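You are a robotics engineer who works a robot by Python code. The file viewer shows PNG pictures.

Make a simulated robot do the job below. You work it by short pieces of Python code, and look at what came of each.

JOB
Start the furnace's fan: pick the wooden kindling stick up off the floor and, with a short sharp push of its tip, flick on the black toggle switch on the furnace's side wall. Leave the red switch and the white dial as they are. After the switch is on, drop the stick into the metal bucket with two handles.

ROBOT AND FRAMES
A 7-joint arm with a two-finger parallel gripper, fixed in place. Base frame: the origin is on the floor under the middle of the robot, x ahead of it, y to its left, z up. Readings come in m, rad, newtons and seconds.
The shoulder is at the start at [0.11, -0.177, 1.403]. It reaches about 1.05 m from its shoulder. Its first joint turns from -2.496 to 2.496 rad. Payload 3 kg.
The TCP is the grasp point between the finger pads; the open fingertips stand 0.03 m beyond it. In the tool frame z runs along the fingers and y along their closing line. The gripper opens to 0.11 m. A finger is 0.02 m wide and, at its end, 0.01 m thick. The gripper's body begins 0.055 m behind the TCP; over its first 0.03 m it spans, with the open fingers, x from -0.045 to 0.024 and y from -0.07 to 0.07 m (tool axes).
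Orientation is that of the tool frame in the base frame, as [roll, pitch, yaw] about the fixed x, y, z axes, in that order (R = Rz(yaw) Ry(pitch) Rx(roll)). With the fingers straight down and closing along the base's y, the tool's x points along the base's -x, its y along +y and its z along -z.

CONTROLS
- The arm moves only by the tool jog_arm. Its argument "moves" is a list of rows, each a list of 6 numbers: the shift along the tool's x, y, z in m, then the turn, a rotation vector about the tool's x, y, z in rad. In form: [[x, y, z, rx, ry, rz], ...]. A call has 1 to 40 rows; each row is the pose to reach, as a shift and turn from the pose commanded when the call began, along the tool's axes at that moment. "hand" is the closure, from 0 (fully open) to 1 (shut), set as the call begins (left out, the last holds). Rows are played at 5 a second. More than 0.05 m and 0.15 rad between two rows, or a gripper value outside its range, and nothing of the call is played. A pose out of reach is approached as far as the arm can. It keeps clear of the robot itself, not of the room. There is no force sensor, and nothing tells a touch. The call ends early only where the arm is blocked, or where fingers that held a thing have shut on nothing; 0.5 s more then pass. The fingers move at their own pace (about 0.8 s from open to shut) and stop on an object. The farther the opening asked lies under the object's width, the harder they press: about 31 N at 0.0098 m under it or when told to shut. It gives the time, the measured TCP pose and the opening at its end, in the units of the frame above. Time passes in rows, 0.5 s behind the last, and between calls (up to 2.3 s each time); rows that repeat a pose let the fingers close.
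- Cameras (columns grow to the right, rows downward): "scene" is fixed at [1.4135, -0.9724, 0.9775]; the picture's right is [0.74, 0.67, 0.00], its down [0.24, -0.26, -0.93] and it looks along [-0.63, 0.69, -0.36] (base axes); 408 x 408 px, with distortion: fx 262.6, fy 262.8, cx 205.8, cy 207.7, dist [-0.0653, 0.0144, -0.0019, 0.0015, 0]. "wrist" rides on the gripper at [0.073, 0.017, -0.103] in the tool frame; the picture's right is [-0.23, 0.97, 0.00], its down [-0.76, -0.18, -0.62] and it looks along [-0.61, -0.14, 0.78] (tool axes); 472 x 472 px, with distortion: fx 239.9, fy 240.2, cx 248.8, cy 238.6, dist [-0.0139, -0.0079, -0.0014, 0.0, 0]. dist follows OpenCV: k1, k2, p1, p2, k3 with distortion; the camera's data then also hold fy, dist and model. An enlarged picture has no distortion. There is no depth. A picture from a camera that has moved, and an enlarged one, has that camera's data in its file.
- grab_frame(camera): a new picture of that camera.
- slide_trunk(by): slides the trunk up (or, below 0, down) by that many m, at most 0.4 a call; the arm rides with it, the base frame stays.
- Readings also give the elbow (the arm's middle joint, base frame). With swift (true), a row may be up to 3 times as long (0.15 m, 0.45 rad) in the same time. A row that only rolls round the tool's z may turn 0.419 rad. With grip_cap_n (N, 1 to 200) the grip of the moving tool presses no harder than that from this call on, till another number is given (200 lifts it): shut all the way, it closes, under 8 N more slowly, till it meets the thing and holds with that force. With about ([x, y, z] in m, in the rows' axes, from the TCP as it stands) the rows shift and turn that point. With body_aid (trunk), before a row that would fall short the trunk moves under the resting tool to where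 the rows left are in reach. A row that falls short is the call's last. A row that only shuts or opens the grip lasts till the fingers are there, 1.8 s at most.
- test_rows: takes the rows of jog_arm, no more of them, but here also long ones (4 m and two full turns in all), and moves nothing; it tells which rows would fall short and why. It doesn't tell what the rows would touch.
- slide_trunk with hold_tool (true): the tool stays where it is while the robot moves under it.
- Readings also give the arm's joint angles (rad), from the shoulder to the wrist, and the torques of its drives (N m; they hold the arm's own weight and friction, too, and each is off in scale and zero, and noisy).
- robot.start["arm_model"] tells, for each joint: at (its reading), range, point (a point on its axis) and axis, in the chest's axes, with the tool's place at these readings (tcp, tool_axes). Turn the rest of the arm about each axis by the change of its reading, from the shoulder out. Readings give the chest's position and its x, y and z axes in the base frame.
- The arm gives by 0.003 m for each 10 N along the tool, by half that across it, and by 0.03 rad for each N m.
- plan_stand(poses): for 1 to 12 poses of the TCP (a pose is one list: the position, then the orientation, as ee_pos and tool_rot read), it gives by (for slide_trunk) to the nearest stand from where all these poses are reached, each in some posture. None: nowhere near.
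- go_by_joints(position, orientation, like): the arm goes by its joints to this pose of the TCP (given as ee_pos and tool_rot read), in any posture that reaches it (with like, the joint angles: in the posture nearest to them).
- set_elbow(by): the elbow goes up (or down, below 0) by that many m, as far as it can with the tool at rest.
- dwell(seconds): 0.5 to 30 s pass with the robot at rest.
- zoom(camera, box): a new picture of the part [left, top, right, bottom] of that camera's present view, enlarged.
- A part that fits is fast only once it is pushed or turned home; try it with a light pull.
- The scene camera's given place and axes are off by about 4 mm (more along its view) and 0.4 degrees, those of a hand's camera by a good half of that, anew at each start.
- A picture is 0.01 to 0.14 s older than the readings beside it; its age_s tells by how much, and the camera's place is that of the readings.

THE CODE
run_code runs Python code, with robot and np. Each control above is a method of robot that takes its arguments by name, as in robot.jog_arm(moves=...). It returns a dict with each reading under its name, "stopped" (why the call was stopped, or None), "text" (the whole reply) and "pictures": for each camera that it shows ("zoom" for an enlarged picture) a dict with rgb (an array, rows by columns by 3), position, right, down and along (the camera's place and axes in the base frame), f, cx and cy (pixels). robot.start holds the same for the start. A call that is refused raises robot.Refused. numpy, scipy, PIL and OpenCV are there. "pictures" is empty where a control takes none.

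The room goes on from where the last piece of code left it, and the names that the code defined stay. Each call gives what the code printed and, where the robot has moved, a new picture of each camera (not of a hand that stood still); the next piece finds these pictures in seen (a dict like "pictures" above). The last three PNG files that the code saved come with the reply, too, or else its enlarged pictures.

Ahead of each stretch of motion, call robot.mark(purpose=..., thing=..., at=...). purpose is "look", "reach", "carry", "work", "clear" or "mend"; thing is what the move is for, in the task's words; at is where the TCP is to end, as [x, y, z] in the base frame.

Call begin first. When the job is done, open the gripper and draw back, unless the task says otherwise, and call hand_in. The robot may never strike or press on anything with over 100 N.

Request:
begin()

```text
The code runs in /workdir/runs/start0.
time_s: 0.0
ee_pos: [0.6165, 0.1499, 1.1663]
tool_rot: [3.14, -0.002, 3.14]
gripper_width: 0.1099
joint angles: [0.311, 0.648, -0.546, 0.087, 0.375, -0.688, 0.941]
joint torques: [0.07, 11.34, 4.49, 3.91, 0.05, 0.01, -0.03]
elbow: [0.4861, -0.0204, 1.3645]
trunk travel left (down, up): [-0.71, 0.18]
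chest position: [0.004, -0.001, 1.3179]
chest axes: [[1.0, 0.0, -0.0021], [0.0, 1.0, 0.0006], [0.0021, -0.0006, 1.0]]
at 0 s; pictures: scene, wrist
```

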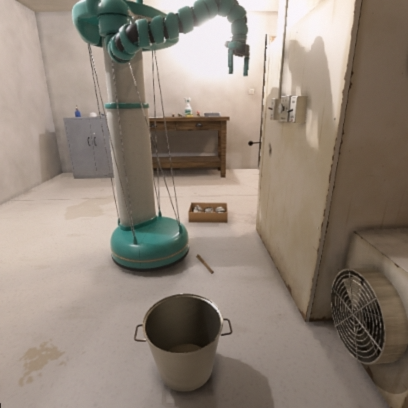

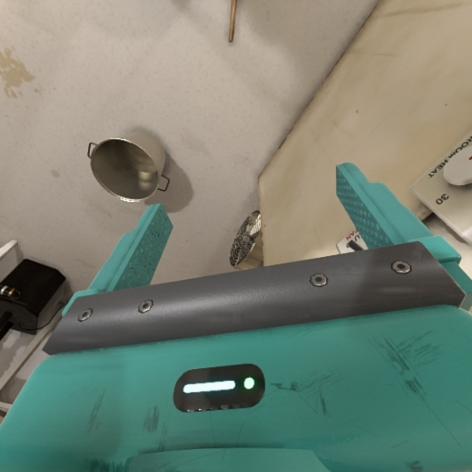

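```python
print(robot.start.keys())
print(robot.start['text'])
print(robot.start['arm_model'])
for k,p in robot.start['pictures'].items():
    print(k,{a:b for a,b in p.items() if a!='rgb'})
z1=robot.zoom(camera='scene',box=[255,75,323,143])
z2=robot.zoom(camera='scene',box=[172,230,240,298])
z3=robot.zoom(camera='scene',box=[120,275,250,405])
print(z1['text'])
print({a:b for a,b in z1['pictures']['zoom'].items() if a!='rgb'})
```

```text
dict_keys(['stopped', 'text', 'time_s', 'ee_pos', 'tool_rot', 'gripper_width', 'joint angles', 'joint torques', 'elbow', 'trunk travel left (down, up)', 'chest position', 'chest axes', 'pictures', 'arm_model'])
time_s: 0.0
ee_pos: [0.6165, 0.1499, 1.1663]
tool_rot: [3.14, -0.002, 3.14]
gripper_width: 0.1099
joint angles: [0.311, 0.648, -0.546, 0.087, 0.375, -0.688, 0.941]
joint torques: [0.07, 11.34, 4.49, 3.91, 0.05, 0.01, -0.03]
elbow: [0.4861, -0.0204, 1.3645]
trunk travel left (down, up): [-0.71, 0.18]
chest position: [0.004, -0.001, 1.3179]
chest axes: [[1.0, 0.0, -0.0021], [0.0, 1.0, 0.0006], [0.0021, -0.0006, 1.0]]
{'at': [0.3098, 0.64752, -0.54699, 0.08692, 0.37507, -0.68801, 0.94091], 'range': [[-2.46091, 2.46091], [-0.41888, 0.64577], [-0.62832, 0.62832], [-0.29671, 0.64577], [-2.86234, 2.86234], [-0.68068, 0.68068], [-3.00197, 3.00197]], 'point': [[0.1071, -0.1763, 0.0854], [0.2046, -0.2075, -0.069], [0.322, -0.2095, -0.0249], [0.4845, -0.0216, 0.0496], [0.5183, 0.0247, 0.0805], [0.6113, 0.1517, 0.0458], [0.6114, 0.1517, -0.0142]], 'axis': [[0.0021, -0.0006, -1.0], [-0.9146, -2.8572, -0.0001], [0.6961, -0.2227, -1.8617], [2.5913, -2.7566, 1.2987], [0.5187, 0.7111, 0.4746], [2.4215, -1.771, 0.0074], [0.0027, -0.0005, -1.0]], 'slides': [False, False, False, False, False, False, False], 'tcp': [0.6118, 0.1516, -0.1492], 'tool_axes':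 [[-1.0, 0.0016, -0.0027], [0.0016, 1.0, -0.0005], [0.0027, -0.0005, -1.0]]}
scene {'position': array([ 1.4135, -0.9724,  0.9775]), 'right': array([0.7402, 0.6724, 0.    ]), 'down': array([ 0.239 , -0.2631, -0.9347]), 'along': array([-0.6285,  0.6919, -0.3554]), 'f': 262.6, 'cx': 205.8, 'cy': 207.7, 'fy': 262.8, 'dist': array([-0.0653,  0.0144, -0.0019,  0.0015,  0.    ]), 'model': 'radial', 'age_s': 0.125}
wrist {'position': array([0.5436, 0.1686, 1.2686]), 'right': array([ 2.281e-01,  9.736e-01, -7.000e-04]), 'down': array([ 0.7617, -0.1779,  0.6229]), 'along': array([ 0.6064, -0.1427, -0.7823]), 'f': 239.9, 'cx': 248.8, 'cy': 238.6, 'fy': 240.2, 'dist': array([-0.0139, -0.0079, -0.0014,  0.    ,  0.    ]), 'model': 'radial', 'age_s': 0.122}
5.77 times; it has an f, cx and cy of its own
{'position': array([ 1.4135, -0.9724,  0.9775]), 'right': array([0.7402, 0.6724, 0.    ]), 'down': array([ 0.239 , -0.2631, -0.9347]), 'along': array([-0.6285,  0.6919, -0.3554]), 'f': 1514.1, 'cx': -284.3, 'cy': 782.0, 'age_s': 0.125}
at 0 s; pictures: 002_zoom.png, 003_zoom.png, 004_zoom.png
```

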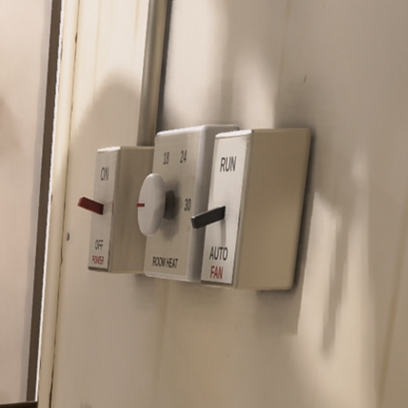

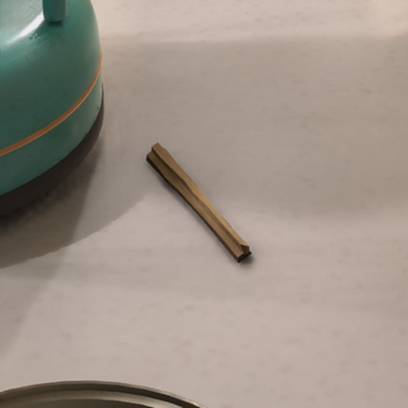

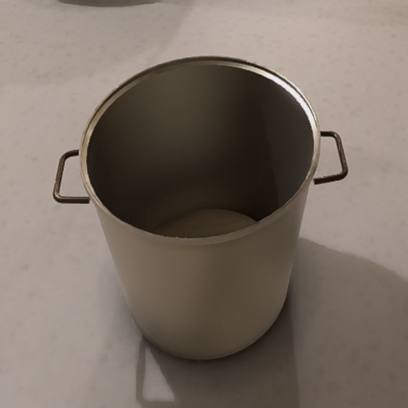

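```python
from PIL import Image
import cv2
from scipy.spatial.transform import Rotation as Rot
S1=z1['pictures']['zoom'];S2=z2['pictures']['zoom'];S3=z3['pictures']['zoom']
W1=robot.zoom(camera='wrist',box=[312,120,472,280])['pictures']['zoom']
W2=robot.zoom(camera='wrist',box=[193,0,273,80])['pictures']['zoom']
W3=robot.zoom(camera='wrist',box=[75,115,185,225])['pictures']['zoom']
def ray(p,u,v):
    if 'dist' in p:
        K=np.array([[p['f'],0,p['cx']],[0,p.get('fy',p['f']),p['cy']],[0,0,1]])
        x,y=cv2.undistortPoints(np.array([[[u,v]]],float),K,np.array(p['dist'],float))[0,0]
    else:
        x=(u-p['cx'])/p['f'];y=(v-p['cy'])/p['f']
    d=x*np.array(p['right'])+y*np.array(p['down'])+np.array(p['along'])
    return np.array(p['position']),d/np.linalg.norm(d)
def onz(p,u,v,z):
    o,d=ray(p,u,v);return o+d*(z-o[2])/d[2]
def tri(*rs):
    A=np.zeros((3,3));b=np.zeros(3)
    for o,d in rs:
        M=np.eye(3)-np.outer(d,d);A+=M;b+=M@o
    x=np.linalg.solve(A,b)
    return x,[float(np.linalg.norm(np.cross(x-o,d))) for o,d in rs]
def proj(p,X):
    d=np.array(X)-p['position'];c=np.array([d@p['right'],d@p['down'],d@p['along']])
    if 'dist' in p:
        K=np.array([[p['f'],0,p['cx']],[0,p.get('fy',p['f']),p['cy']],[0,0,1]])
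        return cv2.projectPoints(c[None],np.zeros(3),np.zeros(3),K,np.array(p['dist'],float))[0][0,0]
    return np.array([p['cx']+p['f']*c[0]/c[2],p['cy']+p['f']*c[1]/c[2]])
np.set_printoptions(precision=4,suppress=True)
print(onz(S2,153,150,0.015),onz(S2,244,252,0.01))
```

```text
[0.2971 0.1687 0.015 ] [0.5061 0.0911 0.01  ]
at 0 s; pictures: 005_zoom.png, 006_zoom.png, 007_zoom.png
```

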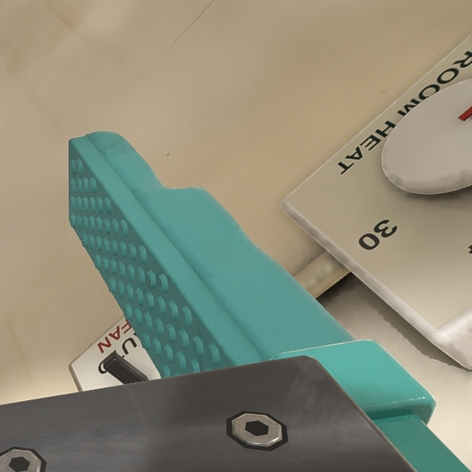

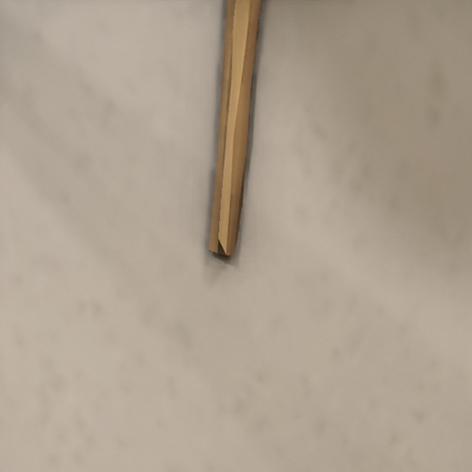

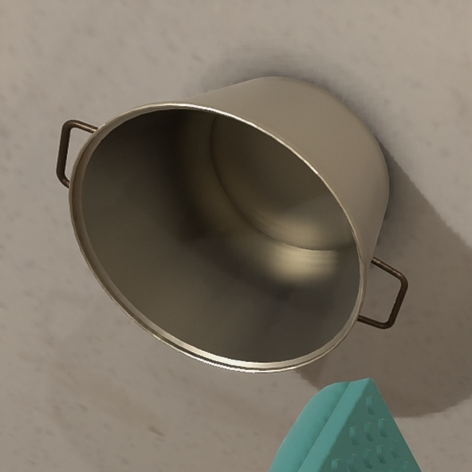

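```python
W4=robot.zoom(camera='wrist',box=[315,205,393,283])['pictures']['zoom']
def show(p,box,name,s=4,grid=20):
    im=Image.fromarray(p['rgb']).crop(box);im=im.resize((im.width*s,im.height*s),Image.BICUBIC)
    a=np.array(im).copy()
    for x in range((box[0]//grid+1)*grid,box[2],grid):
        X=int((x+0.5-box[0])*s);cv2.line(a,(X,0),(X,8),(255,0,0),1);cv2.putText(a,str(x),(X-12,20),0,0.4,(255,0,0),1)
    for y in range((box[1]//grid+1)*grid,box[3],grid):
        Y=int((y+0.5-box[1])*s);cv2.line(a,(0,Y),(8,Y),(255,0,0),1);cv2.putText(a,str(y),(10,Y+4),0,0.4,(255,0,0),1)
    Image.fromarray(a).save(name)
show(S1,(130,110,330,310),'a.png')
show(W4,(100,130,300,330),'b.png')
show(S2,(120,120,280,280),'c.png',s=5)
print(tri(ray(S2,245,254),ray(W2,221,250)))
```

```text
(array([0.5019, 0.0984, 0.0018]), [0.0004554307316133572, 0.00045543073161319846])
at 0 s; pictures: a.png, b.png, c.png
```

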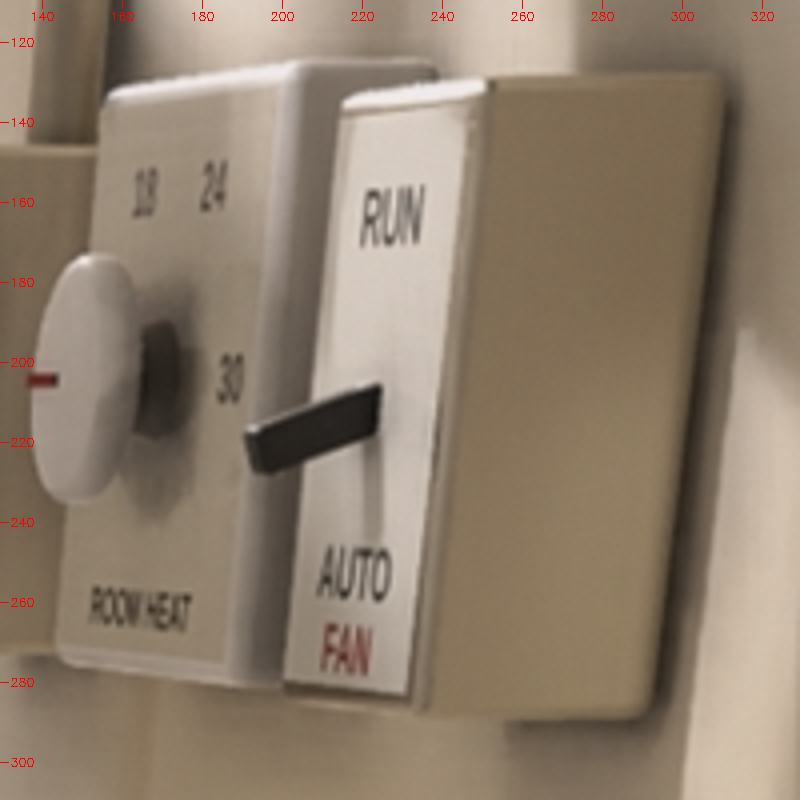

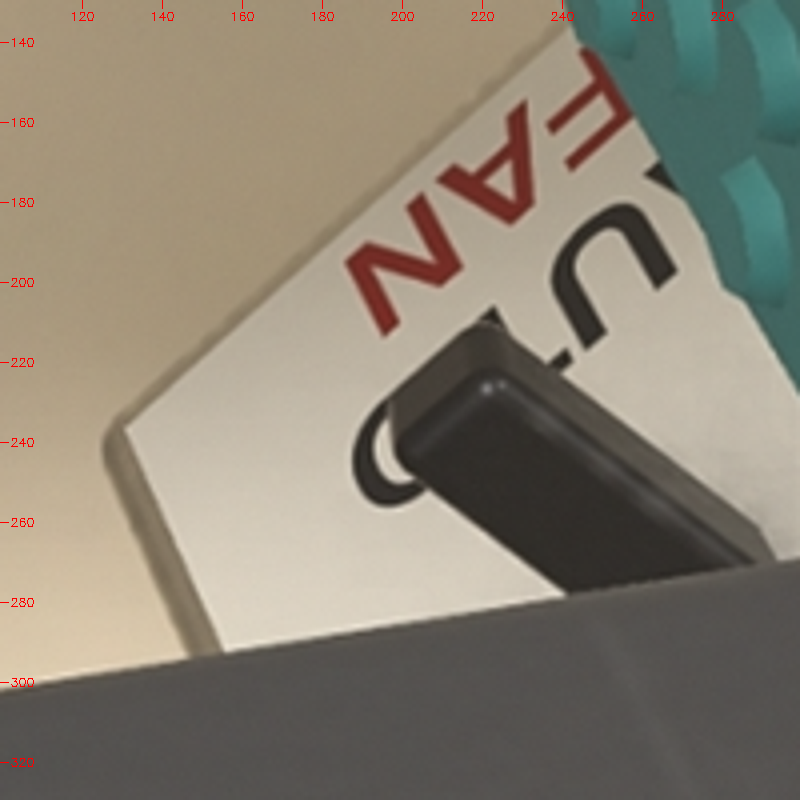

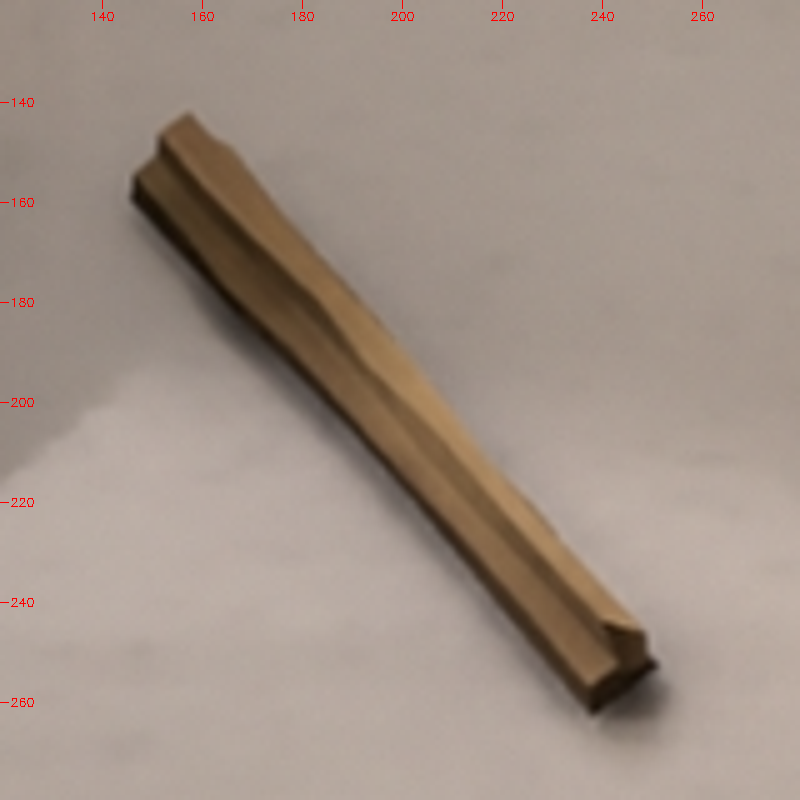

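```python
print('fan corner',tri(ray(S1,231.3,283.2),ray(W4,130.5,236.2)))
print('tip',tri(ray(S1,192.5,222),ray(W4,210,225)))
print('FAN A',tri(ray(S1,215.5,271.5),ray(W4,224,172)))
print('U',tri(ray(S1,215.8,253),ray(W4,252,198)))
print('30',tri(ray(S1,186.5,204),ray(W1,378,236)))
print('T',tri(ray(S1,175,262),ray(W1,347,166)))
print('th corner',tri(ray(S1,185,275.5),ray(W1,284,203)))
print('bucket handle L',tri(ray(S3,58,176),ray(W3,62,150)))
print('bucket handle R',tri(ray(S3,342,156),ray(W3,398,303)))
sc=robot.start['pictures']['scene'];wr=robot.start['pictures']['wrist']
print('furnace corner',onz(sc,306,320,0),onz(wr,258,177,0),onz(sc,257,231,0),onz(wr,380,0,0))
print('base',onz(sc,150,270,0),onz(sc,187,254,0))
for u,v in [(238,262),(251,252),(146,160),(157,142)]: print(onz(S2,u,v,0),onz(S2,u,v,0.02))
```

```text
fan corner (array([0.8587, 0.2619, 0.9219]), [0.0035804996457142685, 0.0035804996457142538])
tip (array([0.8163, 0.2698, 0.9683]), [0.003981942786226724, 0.003981942786226777])
FAN A (array([0.8327, 0.2868, 0.9294]), [0.0035951944130821517, 0.0035951944130821027])
U (array([0.8305, 0.2893, 0.9443]), [0.0042447848248888705, 0.004244784824888978])
30 (array([0.7538, 0.3848, 0.9828]), [0.004802616770872604, 0.004802616770872831])
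T (array([0.7431, 0.3965, 0.9332]), [0.0050819875122598765, 0.005081987512259835])
th corner (array([0.7647, 0.3752, 0.9227]), [0.00518636752019698, 0.00518636752019715])
bucket handle L (array([ 0.7215, -0.6055,  0.1945]), [0.0007070540753830137, 0.0007070540753829142])
bucket handle R (array([ 0.9647, -0.3385,  0.1922]), [0.0005330636614211044, 0.000533063661421259])
furnace corner [1.1118 0.1005 0.    ] [1.109  0.0882 0.    ] [0.3825 0.8104 0.    ] [0.5042 0.6945 0.    ]
base [ 0.181  -0.1539  0.    ] [0.213  0.1485 0.    ]
[0.5039 0.0841 0.    ] [0.5225 0.0625 0.02  ]
[0.5023 0.1072 0.    ] [0.5209 0.0851 0.02  ]
[ 0.2892  0.1647 -0.    ] [0.3122 0.1414 0.02  ]
[ 0.2705  0.203  -0.    ] [0.2938 0.179  0.02  ]
at 0 s; pictures: none, as the robot has not moved
```

```python
def Rtool(head,pitch=0.0):
    # head: heading of tool -x (the stick); pitch: stick raised above the level
    h=np.array([np.cos(head),np.sin(head),0]);up=np.array([0,0,1.])
    x=-(h*np.cos(pitch)+up*np.sin(pitch)); z=h*np.sin(pitch)-up*np.cos(pitch)
    return np.c_[x,np.cross(z,x),z]
def eul(R): return Rot.from_matrix(R).as_euler('xyz').tolist()
def pose(p,R): return list(map(float,p))+eul(R)
hg=np.radians(-20.7);hw=np.radians(45.5)
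Pg=pose([0.385,0.138,0.033],Rtool(hg));Pp=pose([0.385,0.138,0.16],Rtool(hg))
print(robot.plan_stand(poses=[Pg,Pp])['text'])
for pit in (0,15,30):
    print(pit,robot.plan_stand(poses=[pose([0.735,0.19,0.95],Rtool(hw,np.radians(pit))),pose([0.735,0.19,0.89],Rtool(hw,np.radians(pit)))])['text'])
print(robot.plan_stand(poses=[pose([0.83,-0.47,0.27],Rtool(np.radians(-20)))])['text'])
A=robot.zoom(camera='scene',box=[190,0,290,100])
B=robot.zoom(camera='scene',box=[20,0,300,280])
# bucket rim: fit a level circle to both views
from scipy.optimize import least_squares
rs=[(S3,[(200,57),(80,160),(320,135),(190,244),(110,91),(290,83),(110,214),(290,203)]),(W3,[(160,103),(69,195),(260,372),(366,275),(300,157),(130,311),(340,342),(100,128)])]
def res(q):
    return [np.linalg.norm(onz(p,u,v,q[2])[:2]-q[:2])-q[3] for p,l in rs for u,v in l]
f=least_squares(res,[0.84,-0.47,0.23,0.14]);print(f.x,np.round(f.fun,3))
```

```text
by: -0.6
0 by: None
15 by: -0.2
30 by: -0.1
by: None
[ 0.8431 -0.4714  0.2421  0.1491] [-0.    -0.001  0.     0.003  0.003 -0.001 -0.002 -0.001  0.     0.002
  0.002  0.001 -0.002 -0.004  0.    -0.   ]
at 0 s; pictures: scene, wrist, 014_zoom.png, 015_zoom.png
```

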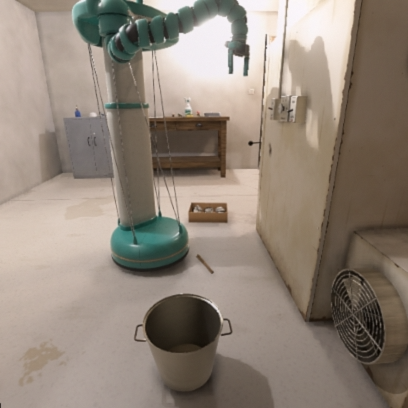

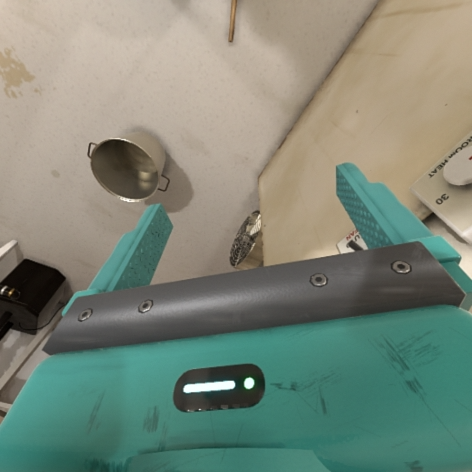

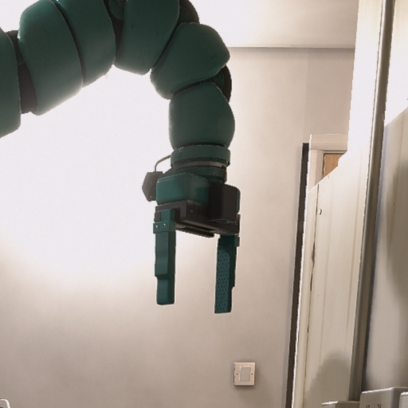

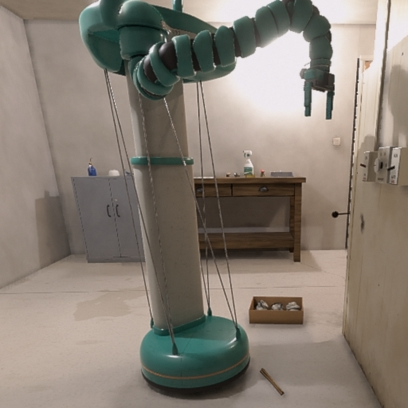

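```python
TIP=np.array([0.816,0.270,0.968])
for hd in (45.5,35):
  for pit in (10,15,20,25,30,40):
    R=Rtool(np.radians(hd),np.radians(pit))
    tipl=np.array([-0.125,0,0.012])
    nin=np.array([np.cos(hw),np.sin(hw),0])
    ps=[pose(TIP+nin*a+[0,0,b]-R@tipl,R) for a,b in [(0.012,-0.04),(0.012,0.025),(-0.05,-0.04)]]
    print(hd,pit,np.round(ps[0][:3],3),robot.plan_stand(poses=ps)['text'])
for z in (0.25,0.3,0.36):
  for pit in (0,10,20,30):
    print(z,pit,robot.plan_stand(poses=[pose([0.81,-0.46,z],Rtool(np.radians(-22),np.radians(pit)))])['text'])
for x,y in ((0.385,0.138),(0.36,0.148)):
  print(robot.plan_stand(poses=[pose([x,y,0.03],Rtool(hg))])['text'],robot.plan_stand(poses=[pose([x,y,0.03],Rtool(hg)),pose([x,y,0.2],Rtool(hg)),pose([0.5,0.14,0.38],Rtool(hg/2))])['text'])
```

```text
45.5 10 [0.737 0.189 0.918] by: -0.1
45.5 15 [0.738 0.19  0.907] by: -0.2
45.5 20 [0.739 0.192 0.897] by: -0.2
45.5 25 [0.741 0.194 0.886] by: -0.1
45.5 30 [0.744 0.197 0.876] by: -0.1
45.5 40 [0.752 0.205 0.857] by: -0.1
35 10 [0.722 0.207 0.918] by: -0.2
35 15 [0.723 0.208 0.907] by: -0.2
35 20 [0.725 0.209 0.897] by: -0.1
35 25 [0.727 0.211 0.886] by: -0.1
35 30 [0.731 0.213 0.876] by: -0.1
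35 40 [0.74  0.219 0.857] by: -0.1
0.25 0 by: None
0.25 10 by: None
0.25 20 by: -0.7
0.25 30 by: -0.7
0.3 0 by: None
0.3 10 by: None
0.3 20 by: -0.7
0.3 30 by: -0.7
0.36 0 by: None
0.36 10 by: None
0.36 20 by: -0.7
0.36 30 by: -0.7
by: -0.6 by: -0.5
by: -0.6 by: -0.5
at 0 s; pictures: scene, wrist
```

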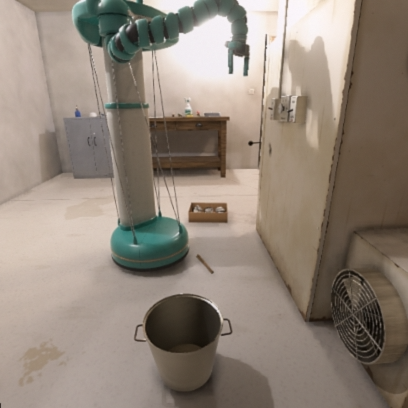

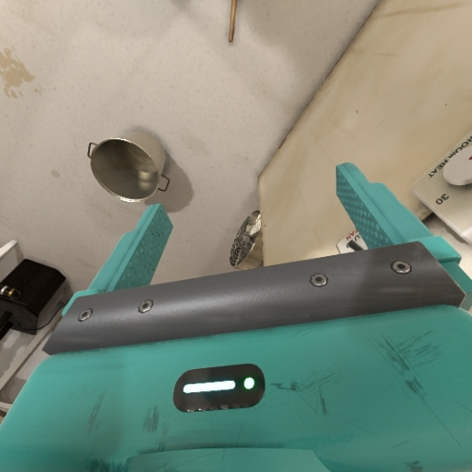

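```python
from scipy.spatial.transform import Slerp
from scipy.interpolate import CubicSpline
cur={'p':np.array(robot.start['ee_pos']),'R':Rot.from_euler('xyz',robot.start['tool_rot']).as_matrix()}
def upd(r):
    cur['p']=np.array(r['ee_pos']);cur['R']=Rot.from_euler('xyz',r['tool_rot']).as_matrix();cur['r']=r
    print(r['text'],'| stopped:',r['stopped'])
def row(p,R):
    return np.r_[cur['R'].T@(np.array(p)-cur['p']),Rot.from_matrix(cur['R'].T@R).as_rotvec()].tolist()
def path(ctrl,R1,step=0.04,rstep=0.12,nmin=2,rfrac=1.0):
    # Bezier from the present pose, eased at both ends
    from math import comb
    P=np.array([cur['p']]+[np.array(c,float) for c in ctrl]);k=len(P)-1
    t=np.linspace(0,1,400);C=sum(comb(k,i)*(t**i*(1-t)**(k-i))[:,None]*P[i] for i in range(k+1))
    s=np.r_[0,np.cumsum(np.linalg.norm(np.diff(C,axis=0),axis=1))];L=s[-1]
    sl=Slerp([0,1],Rot.from_matrix([cur['R'],R1]));ang=Rot.from_matrix(cur['R'].T@R1).magnitude()
    for n in range(nmin,41):
        w=np.array([min(1,(i+1)/2.5,(n-i)/3.0) for i in range(n)]);w/=w.sum()
        if w.max()*L<=step and w.max()*ang/rfrac<=rstep: break
    u=np.clip(np.cumsum(w),0,1)
    return [row([np.interp(a*L,s,C[:,j]) for j in range(3)],sl(min(1,a/rfrac)).as_matrix()) for a in u]
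for dz in (0.56,0.6,0.64):
    rows=path([[0.40,0.135,0.33+dz],[0.385,0.138,0.15+dz]],Rtool(hg))+[row([0.385,0.138,0.03+dz],Rtool(hg))]
    print(dz,len(rows),robot.test_rows(moves=rows)['text'])
```

```text
0.56 16 would fall short: row 2, 3, 4, 5, 6, 7, 8, 9, 10, 11, 12, 13, 14, 15, 16 (row 2: joint 3, 6 at its end (1 is at the shoulder); short by 0.011 m and 0.0 rad; another posture of the arm reaches the last pose; with body_aid the robot looks for a place from which the rows are in reach)
0.6 15 would fall short: row 2, 3, 4, 5, 6, 7, 8, 9, 10, 11, 12, 13, 14, 15 (row 2: joint 3, 6 at its end (1 is at the shoulder); short by 0.014 m and 0.0 rad; another posture of the arm reaches the last pose; with body_aid the robot looks for a place from which the rows are in reach)
0.64 15 would fall short: row 2, 3, 4, 5, 6, 7, 8, 9, 10, 11, 12, 13, 14, 15 (row 2: joint 2, 3, 6 at its end (1 is at the shoulder); short by 0.012 m and 0.0 rad; another posture of the arm reaches the last pose; with body_aid the robot looks for a place from which the rows are in reach)
at 0 s; pictures: scene, wrist
```

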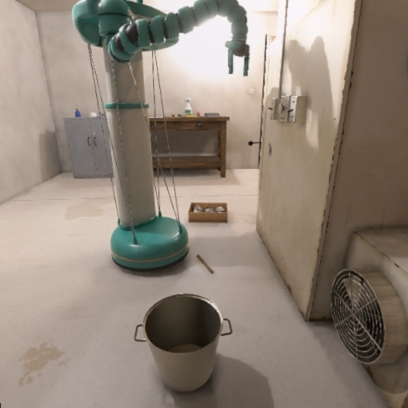

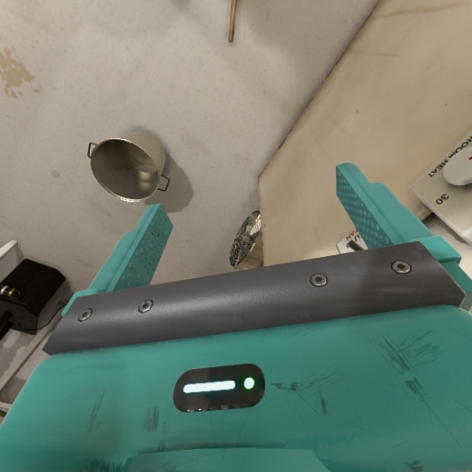

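```python
am=robot.start['arm_model'];rng=np.array(am['range']);q0=np.array(am['at'])
def rv(a,t): return Rot.from_rotvec(np.array(a,float)*t).as_matrix()
def Rx(t):c,s=np.cos(t),np.sin(t);return np.array([[1,0,0],[0,c,-s],[0,s,c]])
def Ry(t):c,s=np.cos(t),np.sin(t);return np.array([[c,0,s],[0,1,0],[-s,0,c]])
def Rz(t):c,s=np.cos(t),np.sin(t);return np.array([[c,-s,0],[s,c,0],[0,0,1]])
Roff=np.eye(3)
def fk(q,full=False):
    p=np.array([0.1071,-0.1763,0.0854]);R=Rz(-q[0]);pts=[p];ax=[]
    def go(l):
        nonlocal p
        p=p-R[:,2]*l;pts.append(p)
    go(0.085)
    for i in range(3):R=R@Ry(-q[1]);go(0.065)
    ax.append(-R[:,1])
    for i in range(2):R=R@Rx(-q[2]);go(0.065)
    ax.append(-R[:,0])
    for i in range(4):R=R@Ry(-q[3]);go(0.065)
    ax.append(-R[:,1])
    R=R@Rz(-q[4]);go(0.06);ax.append(-R[:,2])
    for l in (0.065,0.065,0.06):R=R@Ry(-q[5]);go(l)
    ax.append(-R[:,1])
    R=R@Rz(-q[6]);go(0.135)
    return (p,R@Roff,np.array(pts),ax) if full else (p,R@Roff)
p,R,pts,ax=fk(q0,True);print(p,am['tcp']);print(np.array(ax));print([np.array(a)/np.linalg.norm(a) for a in am['axis'][1:6]])
print(R.T@np.array(am['tool_axes']).T)
```

```text
[ 0.6107  0.1518 -0.1497] [0.6118, 0.1516, -0.1492]
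[[-0.3049 -0.9524 -0.    ]
 [ 0.346  -0.1107 -0.9317]
 [ 0.6484 -0.6895  0.3227]
 [ 0.5197  0.7107  0.4742]
 [ 0.8072 -0.5903  0.0002]]
[array([-0.3049, -0.9524, -0.    ]), array([ 0.348 , -0.1113, -0.9308]), array([ 0.6478, -0.6891,  0.3247]), array([0.5187, 0.7111, 0.4746]), array([ 0.8072, -0.5903,  0.0025])]
[[-1.     0.     0.002]
 [ 0.     1.    -0.001]
 [-0.002 -0.001 -1.   ]]
at 0 s; pictures: none, as the robot has not moved
```

```python
Roff=np.diag([-1.,1,-1])
CH0=np.array(robot.start['chest position'])
mid=rng.mean(1);half=(rng[:,1]-rng[:,0])/2
mult=np.array([1,3,2,4,1,3,1.])
def ik(p,R,dz,seed,w=0.01,ref=None):
    pc=np.array(p)-CH0-[0,0,dz]
    def f(q):
        a,B=fk(q)
        reg=((q-mid)/half)**3 if ref is None else (q-ref)*mult
        return np.r_[(a-pc)*3,Rot.from_matrix(B.T@R).as_rotvec(),w*reg]
    s=least_squares(f,np.clip(seed,rng[:,0]+1e-4,rng[:,1]-1e-4),bounds=(rng[:,0],rng[:,1]),max_nfev=80)
    return s.x,np.linalg.norm(s.fun[:6])
def sols(p,R,dz,n=14):
    g=np.random.default_rng(0);out=[]
    for i in range(n):
        q,e=ik(p,R,dz,mid+half*g.uniform(-.7,.7,7))
        if e<0.01 and not any(np.abs(q-o).max()<0.15 for o in out): out.append(q)
    return out
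for name,p,R,dzs in [('grasp',[0.385,0.138,0.033],Rtool(hg),(-0.5,-0.58,-0.66)),('pre',[0.385,0.138,0.16],Rtool(hg),(-0.5,-0.58,-0.66)),('flick',[0.74,0.19,0.93],Rtool(hw,0.3),(-0.1,-0.2,-0.3,-0.45)),('drop',[0.81,-0.46,0.3],Rtool(np.radians(-22),0.4),(-0.6,-0.7))]:
    for dz in dzs:
        print(name,dz)
        for q in sols(p,R,dz): print('   ',np.round(q,2),round(np.abs((q-mid)/half).max(),2))
```

```text
grasp -0.5
    [ 1.33 -0.1  -0.4  -0.08  0.94  0.33 -1.89] 0.63
    [-1.72  0.1   0.37  0.11 -2.29  0.34 -1.85] 0.8
    [ 1.2  -0.13 -0.42 -0.01 -2.09 -0.31  1.09] 0.73
    [-0.31  0.11 -0.26  0.18 -0.55 -0.38  1.1 ] 0.56
    [ 0.21  0.16 -0.42 -0.02  2.11  0.3  -1.72] 0.74
    [ 0.08  0.23 -0.39 -0.08 -0.91 -0.26  1.59] 0.62
    [ 2.46 -0.37  0.09  0.21  2.86 -0.1   1.47] 1.0
grasp -0.58
    [ 1.28  0.02 -0.54 -0.23  1.21  0.41 -1.53] 0.86
    [-1.54  0.03  0.43  0.29 -2.25  0.46 -1.57] 0.79
    [ 0.71 -0.17 -0.61  0.17 -1.82 -0.34  0.72] 0.98
    [-0.34  0.05 -0.35  0.31 -0.7  -0.49  0.91] 0.72
    [-0.05  0.01 -0.48  0.27 -1.01 -0.44  0.84] 0.76
    [ 0.12  0.38 -0.54 -0.23 -0.74 -0.19  1.93] 0.85
grasp -0.66
    [-1.32  0.03  0.47  0.39 -2.2   0.55 -1.46] 0.81
    [-0.45  0.04 -0.43  0.4  -0.86 -0.57  0.78] 0.83
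pre -0.5
    [ 1.41  0.03 -0.6  -0.29  1.26  0.45 -1.44] 0.99
    [-1.41  0.02  0.46  0.35 -2.23  0.52 -1.5 ] 0.78
    [-0.4   0.04 -0.4   0.37 -0.79 -0.54  0.83] 0.79
    [-0.01  0.49 -0.6  -0.3  -0.27 -0.12  1.83] 1.0
    [ 0.07  0.47 -0.63 -0.28  2.79  0.14 -1.27] 1.0
pre -0.58
    [-1.22  0.04  0.49  0.44 -2.13  0.6  -1.4 ] 0.88
    [-0.52  0.04 -0.47  0.45 -0.97 -0.61  0.71] 0.89
pre -0.66
    [-1.07  0.08  0.53  0.5  -1.94  0.66 -1.3 ] 0.98
    [-0.65  0.08 -0.52  0.5  -1.18 -0.67  0.6 ] 0.98
flick -0.1
    [ 0.03  0.5  -0.36  0.1  -0.02 -0.53 -0.12] 0.78
    [-1.03  0.49  0.37  0.1   0.2  -0.54 -0.45] 0.8
flick -0.2
    [-0.03  0.55 -0.31  0.1   0.1  -0.59 -0.1 ] 0.86
    [-0.98  0.55  0.32  0.1   0.08 -0.6  -0.44] 0.88
flick -0.3
    [-0.29  0.61 -0.13  0.1   0.15 -0.64 -0.17] 0.94
    [-0.69  0.61  0.13  0.11  0.04 -0.65 -0.34] 0.96
flick -0.45
drop -0.6
    [ 0.71  0.42 -0.22  0.09 -0.17 -0.41  0.1 ] 0.61
    [ 0.06  0.42  0.22  0.09  0.17 -0.41 -0.1 ] 0.61
drop -0.7
    [ 0.84  0.46 -0.32  0.12 -0.18 -0.49  0.13] 0.72
    [-0.08  0.46  0.32  0.11  0.18 -0.49 -0.13] 0.72
at 0 s; pictures: none, as the robot has not moved
```

```python
qp=np.array([-0.4,0.04,-0.4,0.37,-0.79,-0.54,0.83])
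for t in np.linspace(0,1,6):
    p,R=fk(q0+(qp-q0)*t);print(p+CH0+[0,0,-0.5],R[:,2])
for dz in (0.48,0.52):
  for c in ([[0.62,0.15,0.35]],[[0.62,0.15,0.45],[0.45,0.13,0.25]],[[0.62,0.12,0.25]],[[0.64,0.08,0.3]]):
    rows=path([np.array(a)+[0,0,dz] for a in c]+[[0.385,0.138,0.13+dz]],Rtool(hg))+[row([0.385,0.138,0.03+dz],Rtool(hg))]
    print(dz,c,len(rows),robot.test_rows(moves=rows)['text'])
```

```text
[0.6147 0.1508 0.6682] [ 0.0007  0.0005 -1.    ]
[0.6177 0.226  0.6158] [ 0.0137  0.208  -0.978 ]
[0.606  0.2748 0.5343] [ 0.0104  0.3354 -0.942 ]
[0.5682 0.2857 0.4187] [ 0.0091  0.3503 -0.9366]
[0.4943 0.2451 0.2844] [ 0.0059  0.2396 -0.9708]
[0.3899 0.1425 0.1659] [ 0.0046  0.0071 -1.    ]
0.48 [[0.62, 0.15, 0.35]] 19 would fall short: row 4, 5, 6, 7, 8, 9, 10, 11, 12, 13, 14, 15, 16, 17, 18, 19 (row 4: joint 3, 6 at its end (1 is at the shoulder); short by 0.023 m and 0.017 rad; another posture of the arm reaches the last pose; with body_aid the robot looks for a place from which the rows are in reach)
0.48 [[0.62, 0.15, 0.45], [0.45, 0.13, 0.25]] 19 would fall short: row 4, 5, 6, 7, 8, 9, 10, 11, 12, 13, 14, 15, 16, 17, 18, 19 (row 4: joint 3, 6 at its end (1 is at the shoulder); short by 0.035 m and 0.017 rad; another posture of the arm reaches the last pose; with body_aid the robot looks for a place from which the rows are in reach)
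0.48 [[0.62, 0.12, 0.25]] 19 would fall short: row 4, 5, 6, 7, 8, 9, 10, 11, 12, 13, 14, 15, 16, 17, 18, 19 (row 4: joint 3, 6 at its end (1 is at the shoulder); short by 0.035 m and 0.017 rad; another posture of the arm reaches the last pose; with body_aid the robot looks for a place from which the rows are in reach)
0.48 [[0.64, 0.08, 0.3]] 19 would fall short: row 3, 4, 5, 6, 7, 8, 9, 10, 11, 12, 13, 14, 15, 16, 17, 18, 19 (row 3: joint 3, 6 at its end (1 is at the shoulder); short by 0.004 m and 0.0 rad; another posture of the arm reaches the last pose; with body_aid the robot looks for a place from which the rows are in reach)
0.52 [[0.62, 0.15, 0.35]] 18 would fall short: row 4, 5, 6, 7, 8, 9, 10, 11, 12, 13, 14, 15, 16, 17, 18 (row 4: joint 3, 6 at its end (1 is at the shoulder); short by 0.029 m and 0.017 rad; another posture of the arm reaches the last pose; with body_aid the robot looks for a place from which the rows are in reach)
0.52 [[0.62, 0.15, 0.45], [0.45, 0.13, 0.25]] 18 would fall short: row 3, 4, 5, 6, 7, 8, 9, 10, 11, 12, 13, 14, 15, 16, 17, 18 (row 3: joint 3, 6 at its end (1 is at the shoulder); short by 0.005 m and 0.0 rad; another posture of the arm reaches the last pose; with body_aid the robot looks for a place from which the rows are in reach)
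0.52 [[0.62, 0.12, 0.25]] 18 would fall short: row 4, 5, 6, 7, 8, 9, 10, 11, 12, 13, 14, 15, 16, 17, 18 (row 4: joint 3, 6 at its end (1 is at the shoulder); short by 0.039 m and 0.017 rad; another posture of the arm reaches the last pose; with body_aid the robot looks for a place from which the rows are in reach)
0.52 [[0.64, 0.08, 0.3]] 18 would fall short: row 3, 4, 5, 6, 7, 8, 9, 10, 11, 12, 13, 14, 15, 16, 17, 18 (row 3: joint 3, 6 at its end (1 is at the shoulder); short by 0.006 m and 0.0 rad; another posture of the arm reaches the last pose; with body_aid the robot looks for a place from which the rows are in reach)
at 0 s; pictures: scene, wrist
```

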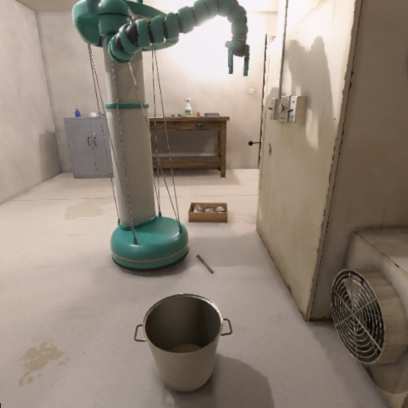

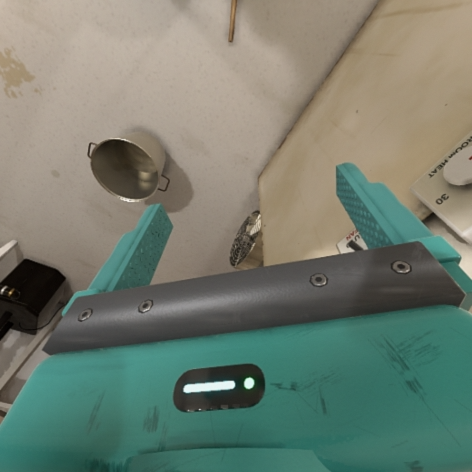

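```python
from math import comb
def wpath(ctrl,R1,step=0.04,rstep=0.12,nmin=2,lean=None,p0=None,R0=None):
    p0=cur['p'] if p0 is None else p0;R0=cur['R'] if R0 is None else R0
    P=np.array([p0]+[np.array(c,float) for c in ctrl]);k=len(P)-1
    t=np.linspace(0,1,400);C=sum(comb(k,i)*(t**i*(1-t)**(k-i))[:,None]*P[i] for i in range(k+1))
    s=np.r_[0,np.cumsum(np.linalg.norm(np.diff(C,axis=0),axis=1))];L=s[-1]
    sl=Slerp([0,1],Rot.from_matrix([R0,R1]));ang=Rot.from_matrix(R0.T@R1).magnitude()
    for n in range(nmin,41):
        w=np.array([min(1,(i+1)/2.5,(n-i)/3.0) for i in range(n)]);w/=w.sum()
        if w.max()*L<=step and w.max()*ang<=rstep: break
    out=[]
    for a in np.clip(np.cumsum(w),0,1):
        R=sl(a).as_matrix()
        if lean is not None: R=Rot.from_rotvec(np.array(lean)*np.sin(np.pi*a**0.8)).as_matrix()@R
        out.append((np.array([np.interp(a*L,s,C[:,j]) for j in range(3)]),R))
    return out
def rows_of(W): return [row(p,R) for p,R in W]
def leanv(head,ang): return ang*np.array([np.sin(head),-np.cos(head),0])
dz=0.5
for c in ([0.58,0.18,0.40],[0.63,0.2,0.40],[0.66,0.26,0.40],[0.70,0.2,0.4],[0.66,0.36,0.42]):
  for hd,an in ((35,0.25),(70,0.25),(35,0.45),(70,0.45)):
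    rows=rows_of(wpath([np.array(c)+[0,0,dz],[0.385,0.138,0.13+dz]],Rtool(hg),lean=leanv(np.radians(hd),an)))+[row([0.385,0.138,0.03+dz],Rtool(hg))]
    print(c,hd,an,len(rows),robot.test_rows(moves=rows)['text'][:170])
```

```text
[0.58, 0.18, 0.4] 35 0.25 18 would fall short: row 2, 3, 4, 5, 6, 7, 8, 9, 10, 11, 12, 13, 14, 15, 16, 17, 18 (row 2: joint 3, 6 at its end (1 is at the shoulder); short by 0.016 m and 0.035 rad; ano
[0.58, 0.18, 0.4] 70 0.25 18 would fall short: row 2, 3, 4, 5, 6, 7, 8, 9, 10, 11, 12, 13, 14, 15, 16, 17, 18 (row 2: joint 3, 6 at its end (1 is at the shoulder); short by 0.009 m and 0.017 rad; ano
[0.58, 0.18, 0.4] 35 0.45 18 would fall short: row 2, 3, 4, 5, 6, 7, 8, 9, 10, 11, 12, 13, 14, 15, 16, 17, 18 (row 2: joint 3, 6 at its end (1 is at the shoulder); short by 0.028 m and 0.087 rad; ano
[0.58, 0.18, 0.4] 70 0.45 18 would fall short: row 2, 3, 4, 5, 6, 7, 8, 9, 10, 11, 12, 13, 14, 15, 16, 17, 18 (row 2: joint 3, 6 at its end (1 is at the shoulder); short by 0.021 m and 0.07 rad; anot
[0.63, 0.2, 0.4] 35 0.25 18 would fall short: row 2, 3, 4, 5, 6, 7, 8, 9, 10, 11, 12, 13, 14, 15, 16, 17, 18 (row 2: joint 3, 6 at its end (1 is at the shoulder); short by 0.007 m and 0.017 rad; ano
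[0.63, 0.2, 0.4] 70 0.25 18 would fall short: row 3, 4, 5, 6, 7, 8, 9, 10, 11, 12, 13, 14, 15, 16, 17, 18 (row 3: joint 3, 6 at its end (1 is at the shoulder); short by 0.036 m and 0.052 rad; anothe
[0.63, 0.2, 0.4] 35 0.45 18 would fall short: row 2, 3, 4, 5, 6, 7, 8, 9, 10, 11, 12, 13, 14, 15, 16, 17, 18 (row 2: joint 3, 6 at its end (1 is at the shoulder); short by 0.024 m and 0.087 rad; ano
[0.63, 0.2, 0.4] 70 0.45 18 would fall short: row 2, 3, 4, 5, 6, 7, 8, 9, 10, 11, 12, 13, 14, 15, 16, 17, 18 (row 2: joint 3, 6 at its end (1 is at the shoulder); short by 0.015 m and 0.052 rad; ano
[0.66, 0.26, 0.4] 35 0.25 19 would fall short: row 3, 4, 5, 6, 7, 8, 9, 10, 11, 12, 13, 14, 15, 16, 17, 18, 19 (row 3: joint 3, 6 at its end (1 is at the shoulder); short by 0.021 m and 0.035 rad; an
[0.66, 0.26, 0.4] 70 0.25 19 every row is in reach
[0.66, 0.26, 0.4] 35 0.45 19 would fall short: row 2, 3, 4, 5, 6, 7, 8, 9, 10, 11, 12, 13, 14, 15, 16, 17, 18, 19 (row 2: joint 3, 6 at its end (1 is at the shoulder); short by 0.016 m and 0.052 rad;
[0.66, 0.26, 0.4] 70 0.45 19 would fall short: row 3, 4, 5, 6, 7, 8, 9, 10, 11, 12, 13, 14, 15, 16, 17, 18, 19 (row 3: joint 3, 6 at its end (1 is at the shoulder); short by 0.038 m and 0.105 rad; an
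[0.7, 0.2, 0.4] 35 0.25 19 would fall short: row 3, 4, 5, 6, 7, 8, 9, 10, 11, 12, 13, 14, 15, 16, 17, 18, 19 (row 3: joint 3, 6 at its end (1 is at the shoulder); short by 0.021 m and 0.035 rad; an
[0.7, 0.2, 0.4] 70 0.25 19 every row is in reach
[0.7, 0.2, 0.4] 35 0.45 19 would fall short: row 2, 3, 4, 5, 6, 7, 8, 9, 10, 11, 12, 13, 14, 15, 16, 17, 18, 19 (row 2: joint 3, 6 at its end (1 is at the shoulder); short by 0.015 m and 0.052 rad;
[0.7, 0.2, 0.4] 70 0.45 19 would fall short: row 3, 4, 5, 6, 7, 8, 9, 10, 11, 12, 13, 14, 15, 16, 17, 18, 19 (row 3: joint 3, 6 at its end (1 is at the shoulder); short by 0.037 m and 0.087 rad; an
[0.66, 0.36, 0.42] 35 0.25 20 every row is in reach
[0.66, 0.36, 0.42] 70 0.25 20 every row is in reach
[0.66, 0.36, 0.42] 35 0.45 20 would fall short: row 3, 4, 5, 6, 7, 8, 9, 10, 11, 12, 13, 14, 15, 16, 17, 18, 19, 20 (row 3: joint 3, 6 at its end (1 is at the shoulder); short by 0.036 m and 0.105 rad
[0.66, 0.36, 0.42] 70 0.45 20 every row is in reach
at 0 s; pictures: scene, wrist
```

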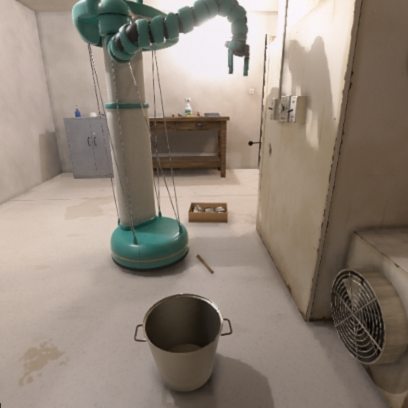

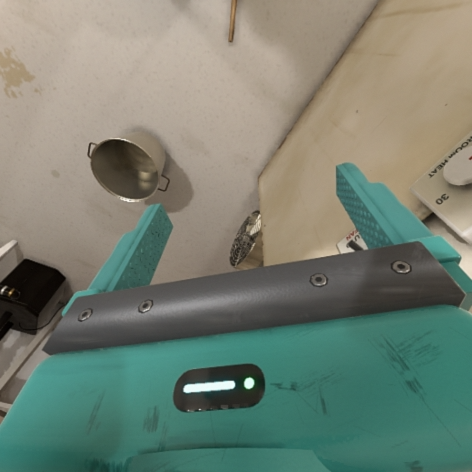

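```python
robot.mark(purpose='reach',thing='wooden kindling stick',at=[0.385,0.138,0.033])
upd(robot.slide_trunk(by=-0.4))
upd(robot.slide_trunk(by=-0.12))
W=wpath([[0.68,0.27,0.39],[0.385,0.138,0.13]],Rtool(hg),lean=leanv(np.radians(70),0.22))
rows=rows_of(W)
t=robot.test_rows(moves=rows+[row([0.385,0.138,0.033],Rtool(hg))])['text'];print(t)
if t.startswith('every'):
    upd(robot.jog_arm(moves=rows,hand=0.3))
```

```text
time_s: 5.1
ee_pos: [0.6151, 0.1495, 0.7669]
tool_rot: [3.139, -0.002, 3.14]
gripper_width: 0.1099
joint angles: [0.307, 0.648, -0.545, 0.087, 0.375, -0.688, 0.939]
joint torques: [-0.45, 11.17, 4.69, 4.62, 0.09, 0.01, -0.05]
elbow: [0.4906, -0.0211, 0.9686]
trunk travel left (down, up): [-0.31, 0.58]
chest position: [0.0018, -0.0004, 0.9174]
chest axes: [[1.0, 0.0, -0.002], [0.0, 1.0, 0.0006], [0.002, -0.0006, 1.0]] | stopped: None
time_s: 7.0
ee_pos: [0.6155, 0.1515, 0.6447]
tool_rot: [3.139, -0.002, 3.14]
gripper_width: 0.1099
joint angles: [0.307, 0.648, -0.545, 0.086, 0.377, -0.688, 0.939]
joint torques: [0.42, 11.59, 4.61, 4.12, -0.04, -0.02, -0.03]
elbow: [0.4882, -0.022, 0.8436]
trunk travel left (down, up): [-0.19, 0.7]
chest position: [0.0016, -0.0013, 0.7972]
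chest axes: [[1.0, 0.0, -0.002], [0.0, 1.0, 0.0006], [0.002, -0.0006, 1.0]] | stopped: None
would fall short: row 19 (row 19: the arm would meet the robot's body; short by 0.038 m and 0.0 rad; another posture of the arm reaches the last pose; with body_aid the robot looks for a place from which the rows are in reach)
at 7 s; pictures: scene, wrist
```

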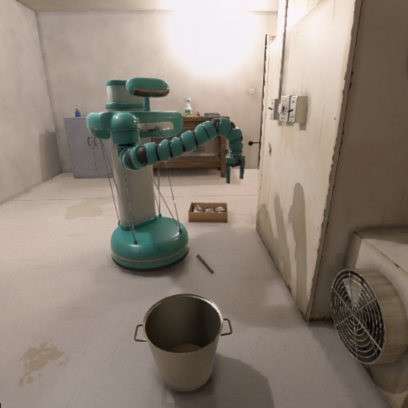

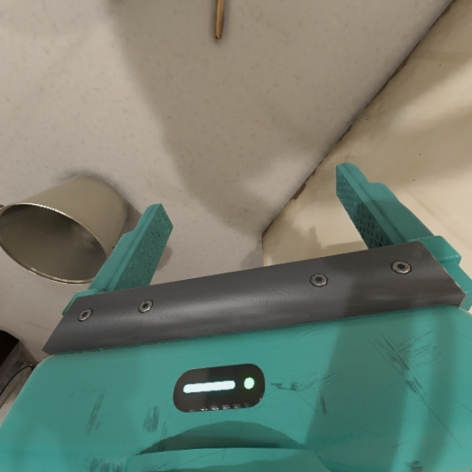

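```python
W5=robot.zoom(camera='wrist',box=[180,0,260,80])['pictures']['zoom']
dst=np.array([np.cos(hg),np.sin(hg),0])
for s in (-0.02,0,0.01,0.02,0.03):
  for pit in (-10,-5,0):
    G=np.array([0.385,0.138,0.031])+s*dst;R=Rtool(hg,np.radians(pit))
    rows=rows_of(wpath([[0.68,0.27,0.39],G+[0,0,0.1]],R,lean=leanv(np.radians(70),0.22)))
    print(s,pit,len(rows),robot.test_rows(moves=rows+[row(G+[0,0,h],R) for h in (0.06,0.03,0)])['text'][:140])
```

```text
-0.02 -10 18 every row is in reach
-0.02 -5 18 would fall short: row 20 (row 20: the arm would meet the robot's body; short by 0.009 m and 0.0 rad; another posture of the arm reaches the 
-0.02 0 18 would fall short: row 20 (row 20: the arm would meet the robot's body; short by 0.017 m and 0.0 rad; another posture of the arm reaches the 
0 -10 18 every row is in reach
0 -5 18 every row is in reach
0 0 18 would fall short: row 20 (row 20: the arm would meet the robot's body; short by 0.01 m and 0.0 rad; another posture of the arm reaches the l
0.01 -10 17 every row is in reach
0.01 -5 17 every row is in reach
0.01 0 17 every row is in reach
0.02 -10 17 every row is in reach
0.02 -5 17 every row is in reach
0.02 0 17 every row is in reach
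0.03 -10 17 every row is in reach
0.03 -5 17 every row is in reach
0.03 0 17 every row is in reach
at 7 s; pictures: scene, wrist, 084_zoom.png
```

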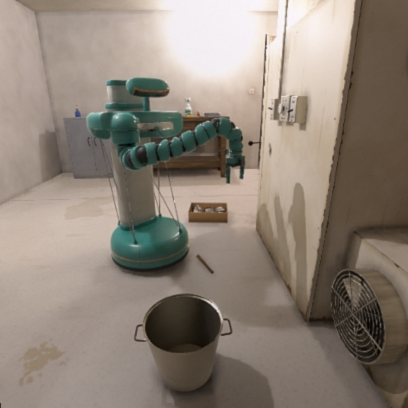

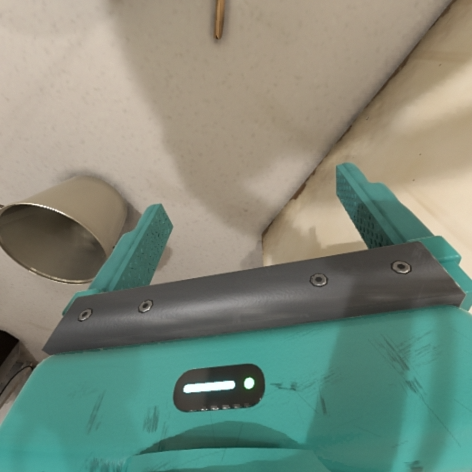

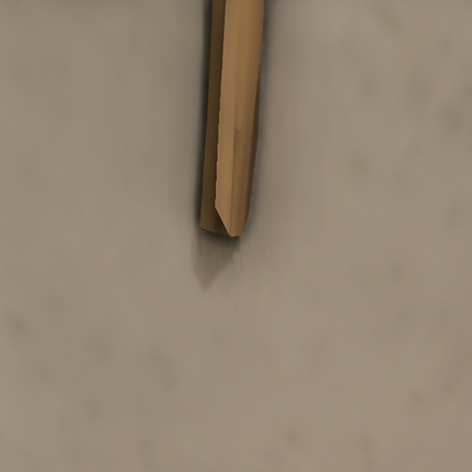

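```python
print(onz(W5,222,232,0.01))
G=np.array([0.398,0.135,0.033])
robot.mark(purpose='reach',thing='wooden kindling stick',at=G.tolist())
rows=rows_of(wpath([[0.68,0.27,0.39],G+[0,0,0.08]],Rtool(hg),lean=leanv(np.radians(70),0.22)))
t=robot.test_rows(moves=rows+[row(G,Rtool(hg))])['text'];print(t)
if t.startswith('every'):
    upd(robot.jog_arm(moves=rows,hand=0.3))
    S4=robot.zoom(camera='scene',box=[166,210,246,290])['pictures']['zoom']
```

```text
[0.5041 0.1005 0.01  ]
every row is in reach
time_s: 11.5
ee_pos: [0.4013, 0.1342, 0.1138]
tool_rot: [3.139, 0.0, 2.781]
gripper_width: 0.0771
joint angles: [-0.192, 0.035, -0.442, 0.309, -0.883, -0.487, 0.81]
joint torques: [-0.35, 10.28, -7.59, 2.74, 0.07, 0.07, -0.04]
elbow: [0.213, 0.0478, 0.4151]
joints allow a turn about the tool's z of: [2.094, -0.349]
trunk travel left (down, up): [-0.19, 0.7]
chest position: [-0.0007, -0.0005, 0.7975]
chest axes: [[1.0, 0.0, -0.0008], [0.0, 1.0, 0.0004], [0.0008, -0.0004, 1.0]] | stopped: None
at 12 s; pictures: scene, wrist, 103_zoom.png
```

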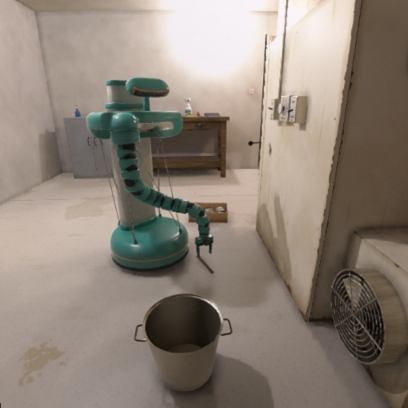

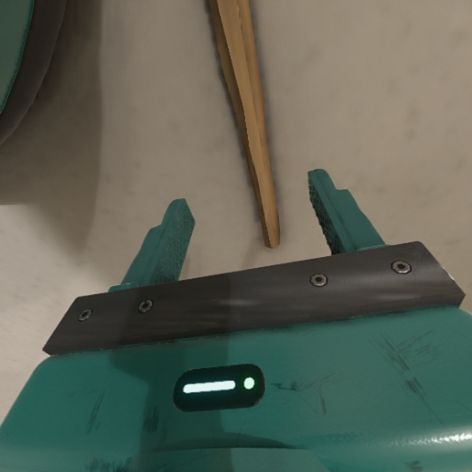

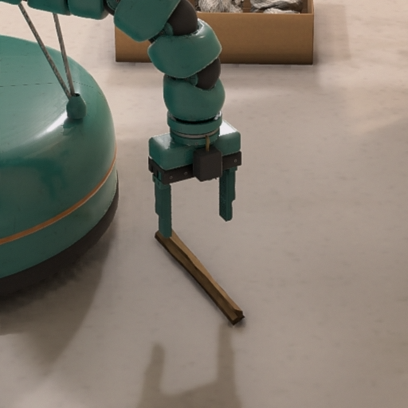

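```python
wp=seen['wrist'];WP=wp
W6=robot.zoom(camera='wrist',box=[115,0,375,260])['pictures']['zoom']
def projN(p,X):
    d=X-p['position'];c=np.stack([d@p['right'],d@p['down'],d@p['along']],-1)
    return np.stack([p['cx']+p['f']*c[...,0]/c[...,2],p['cy']+p['f']*c[...,1]/c[...,2]],-1)
lat=np.array([-dst[1],dst[0],0])
ims=[]
for z in (0.006,0.018):
    a=np.arange(-0.07,0.13,0.0002);b=np.arange(0.04,-0.04,-0.0002)
    X=np.array([cur['p'][0],cur['p'][1],z])+a[None,:,None]*dst+b[:,None,None]*lat
    uv=projN(W6,X).astype(np.float32);im=cv2.remap(W6['rgb'],uv[...,0],uv[...,1],cv2.INTER_CUBIC)
    for i in range(0,len(a),50):cv2.line(im,(i,0),(i,10),(255,0,0));cv2.putText(im,'%d'%round(a[i]*1000),(i,22),0,0.4,(255,0,0))
    for j in range(0,len(b),50):
        cv2.putText(im,'%d'%round(b[j]*1000),(0,j+4),0,0.4,(255,0,0))
        im[j,::6]=(0,0,255)
    ims.append(im)
Image.fromarray(np.vstack(ims)).save('a.png');Image.fromarray(W6['rgb']).save('b.png')
W7=robot.zoom(camera='wrist',box=[230,180,310,260])['pictures']['zoom'];Image.fromarray(W7['rgb']).save('c.png')
print(wp['position'],cur['p']+cur['R']@[0.073,0.017,-0.103])
for sgn in (-1,1): print(proj(S4,cur['p']+cur['R']@[0,sgn*0.0435,0.03]))
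```

```text
[0.3383 0.1769 0.2159] [0.3389 0.1756 0.2168]
[169.1415 229.3358]
[228.9742 213.3009]
at 12 s; pictures: a.png, b.png, c.png
```

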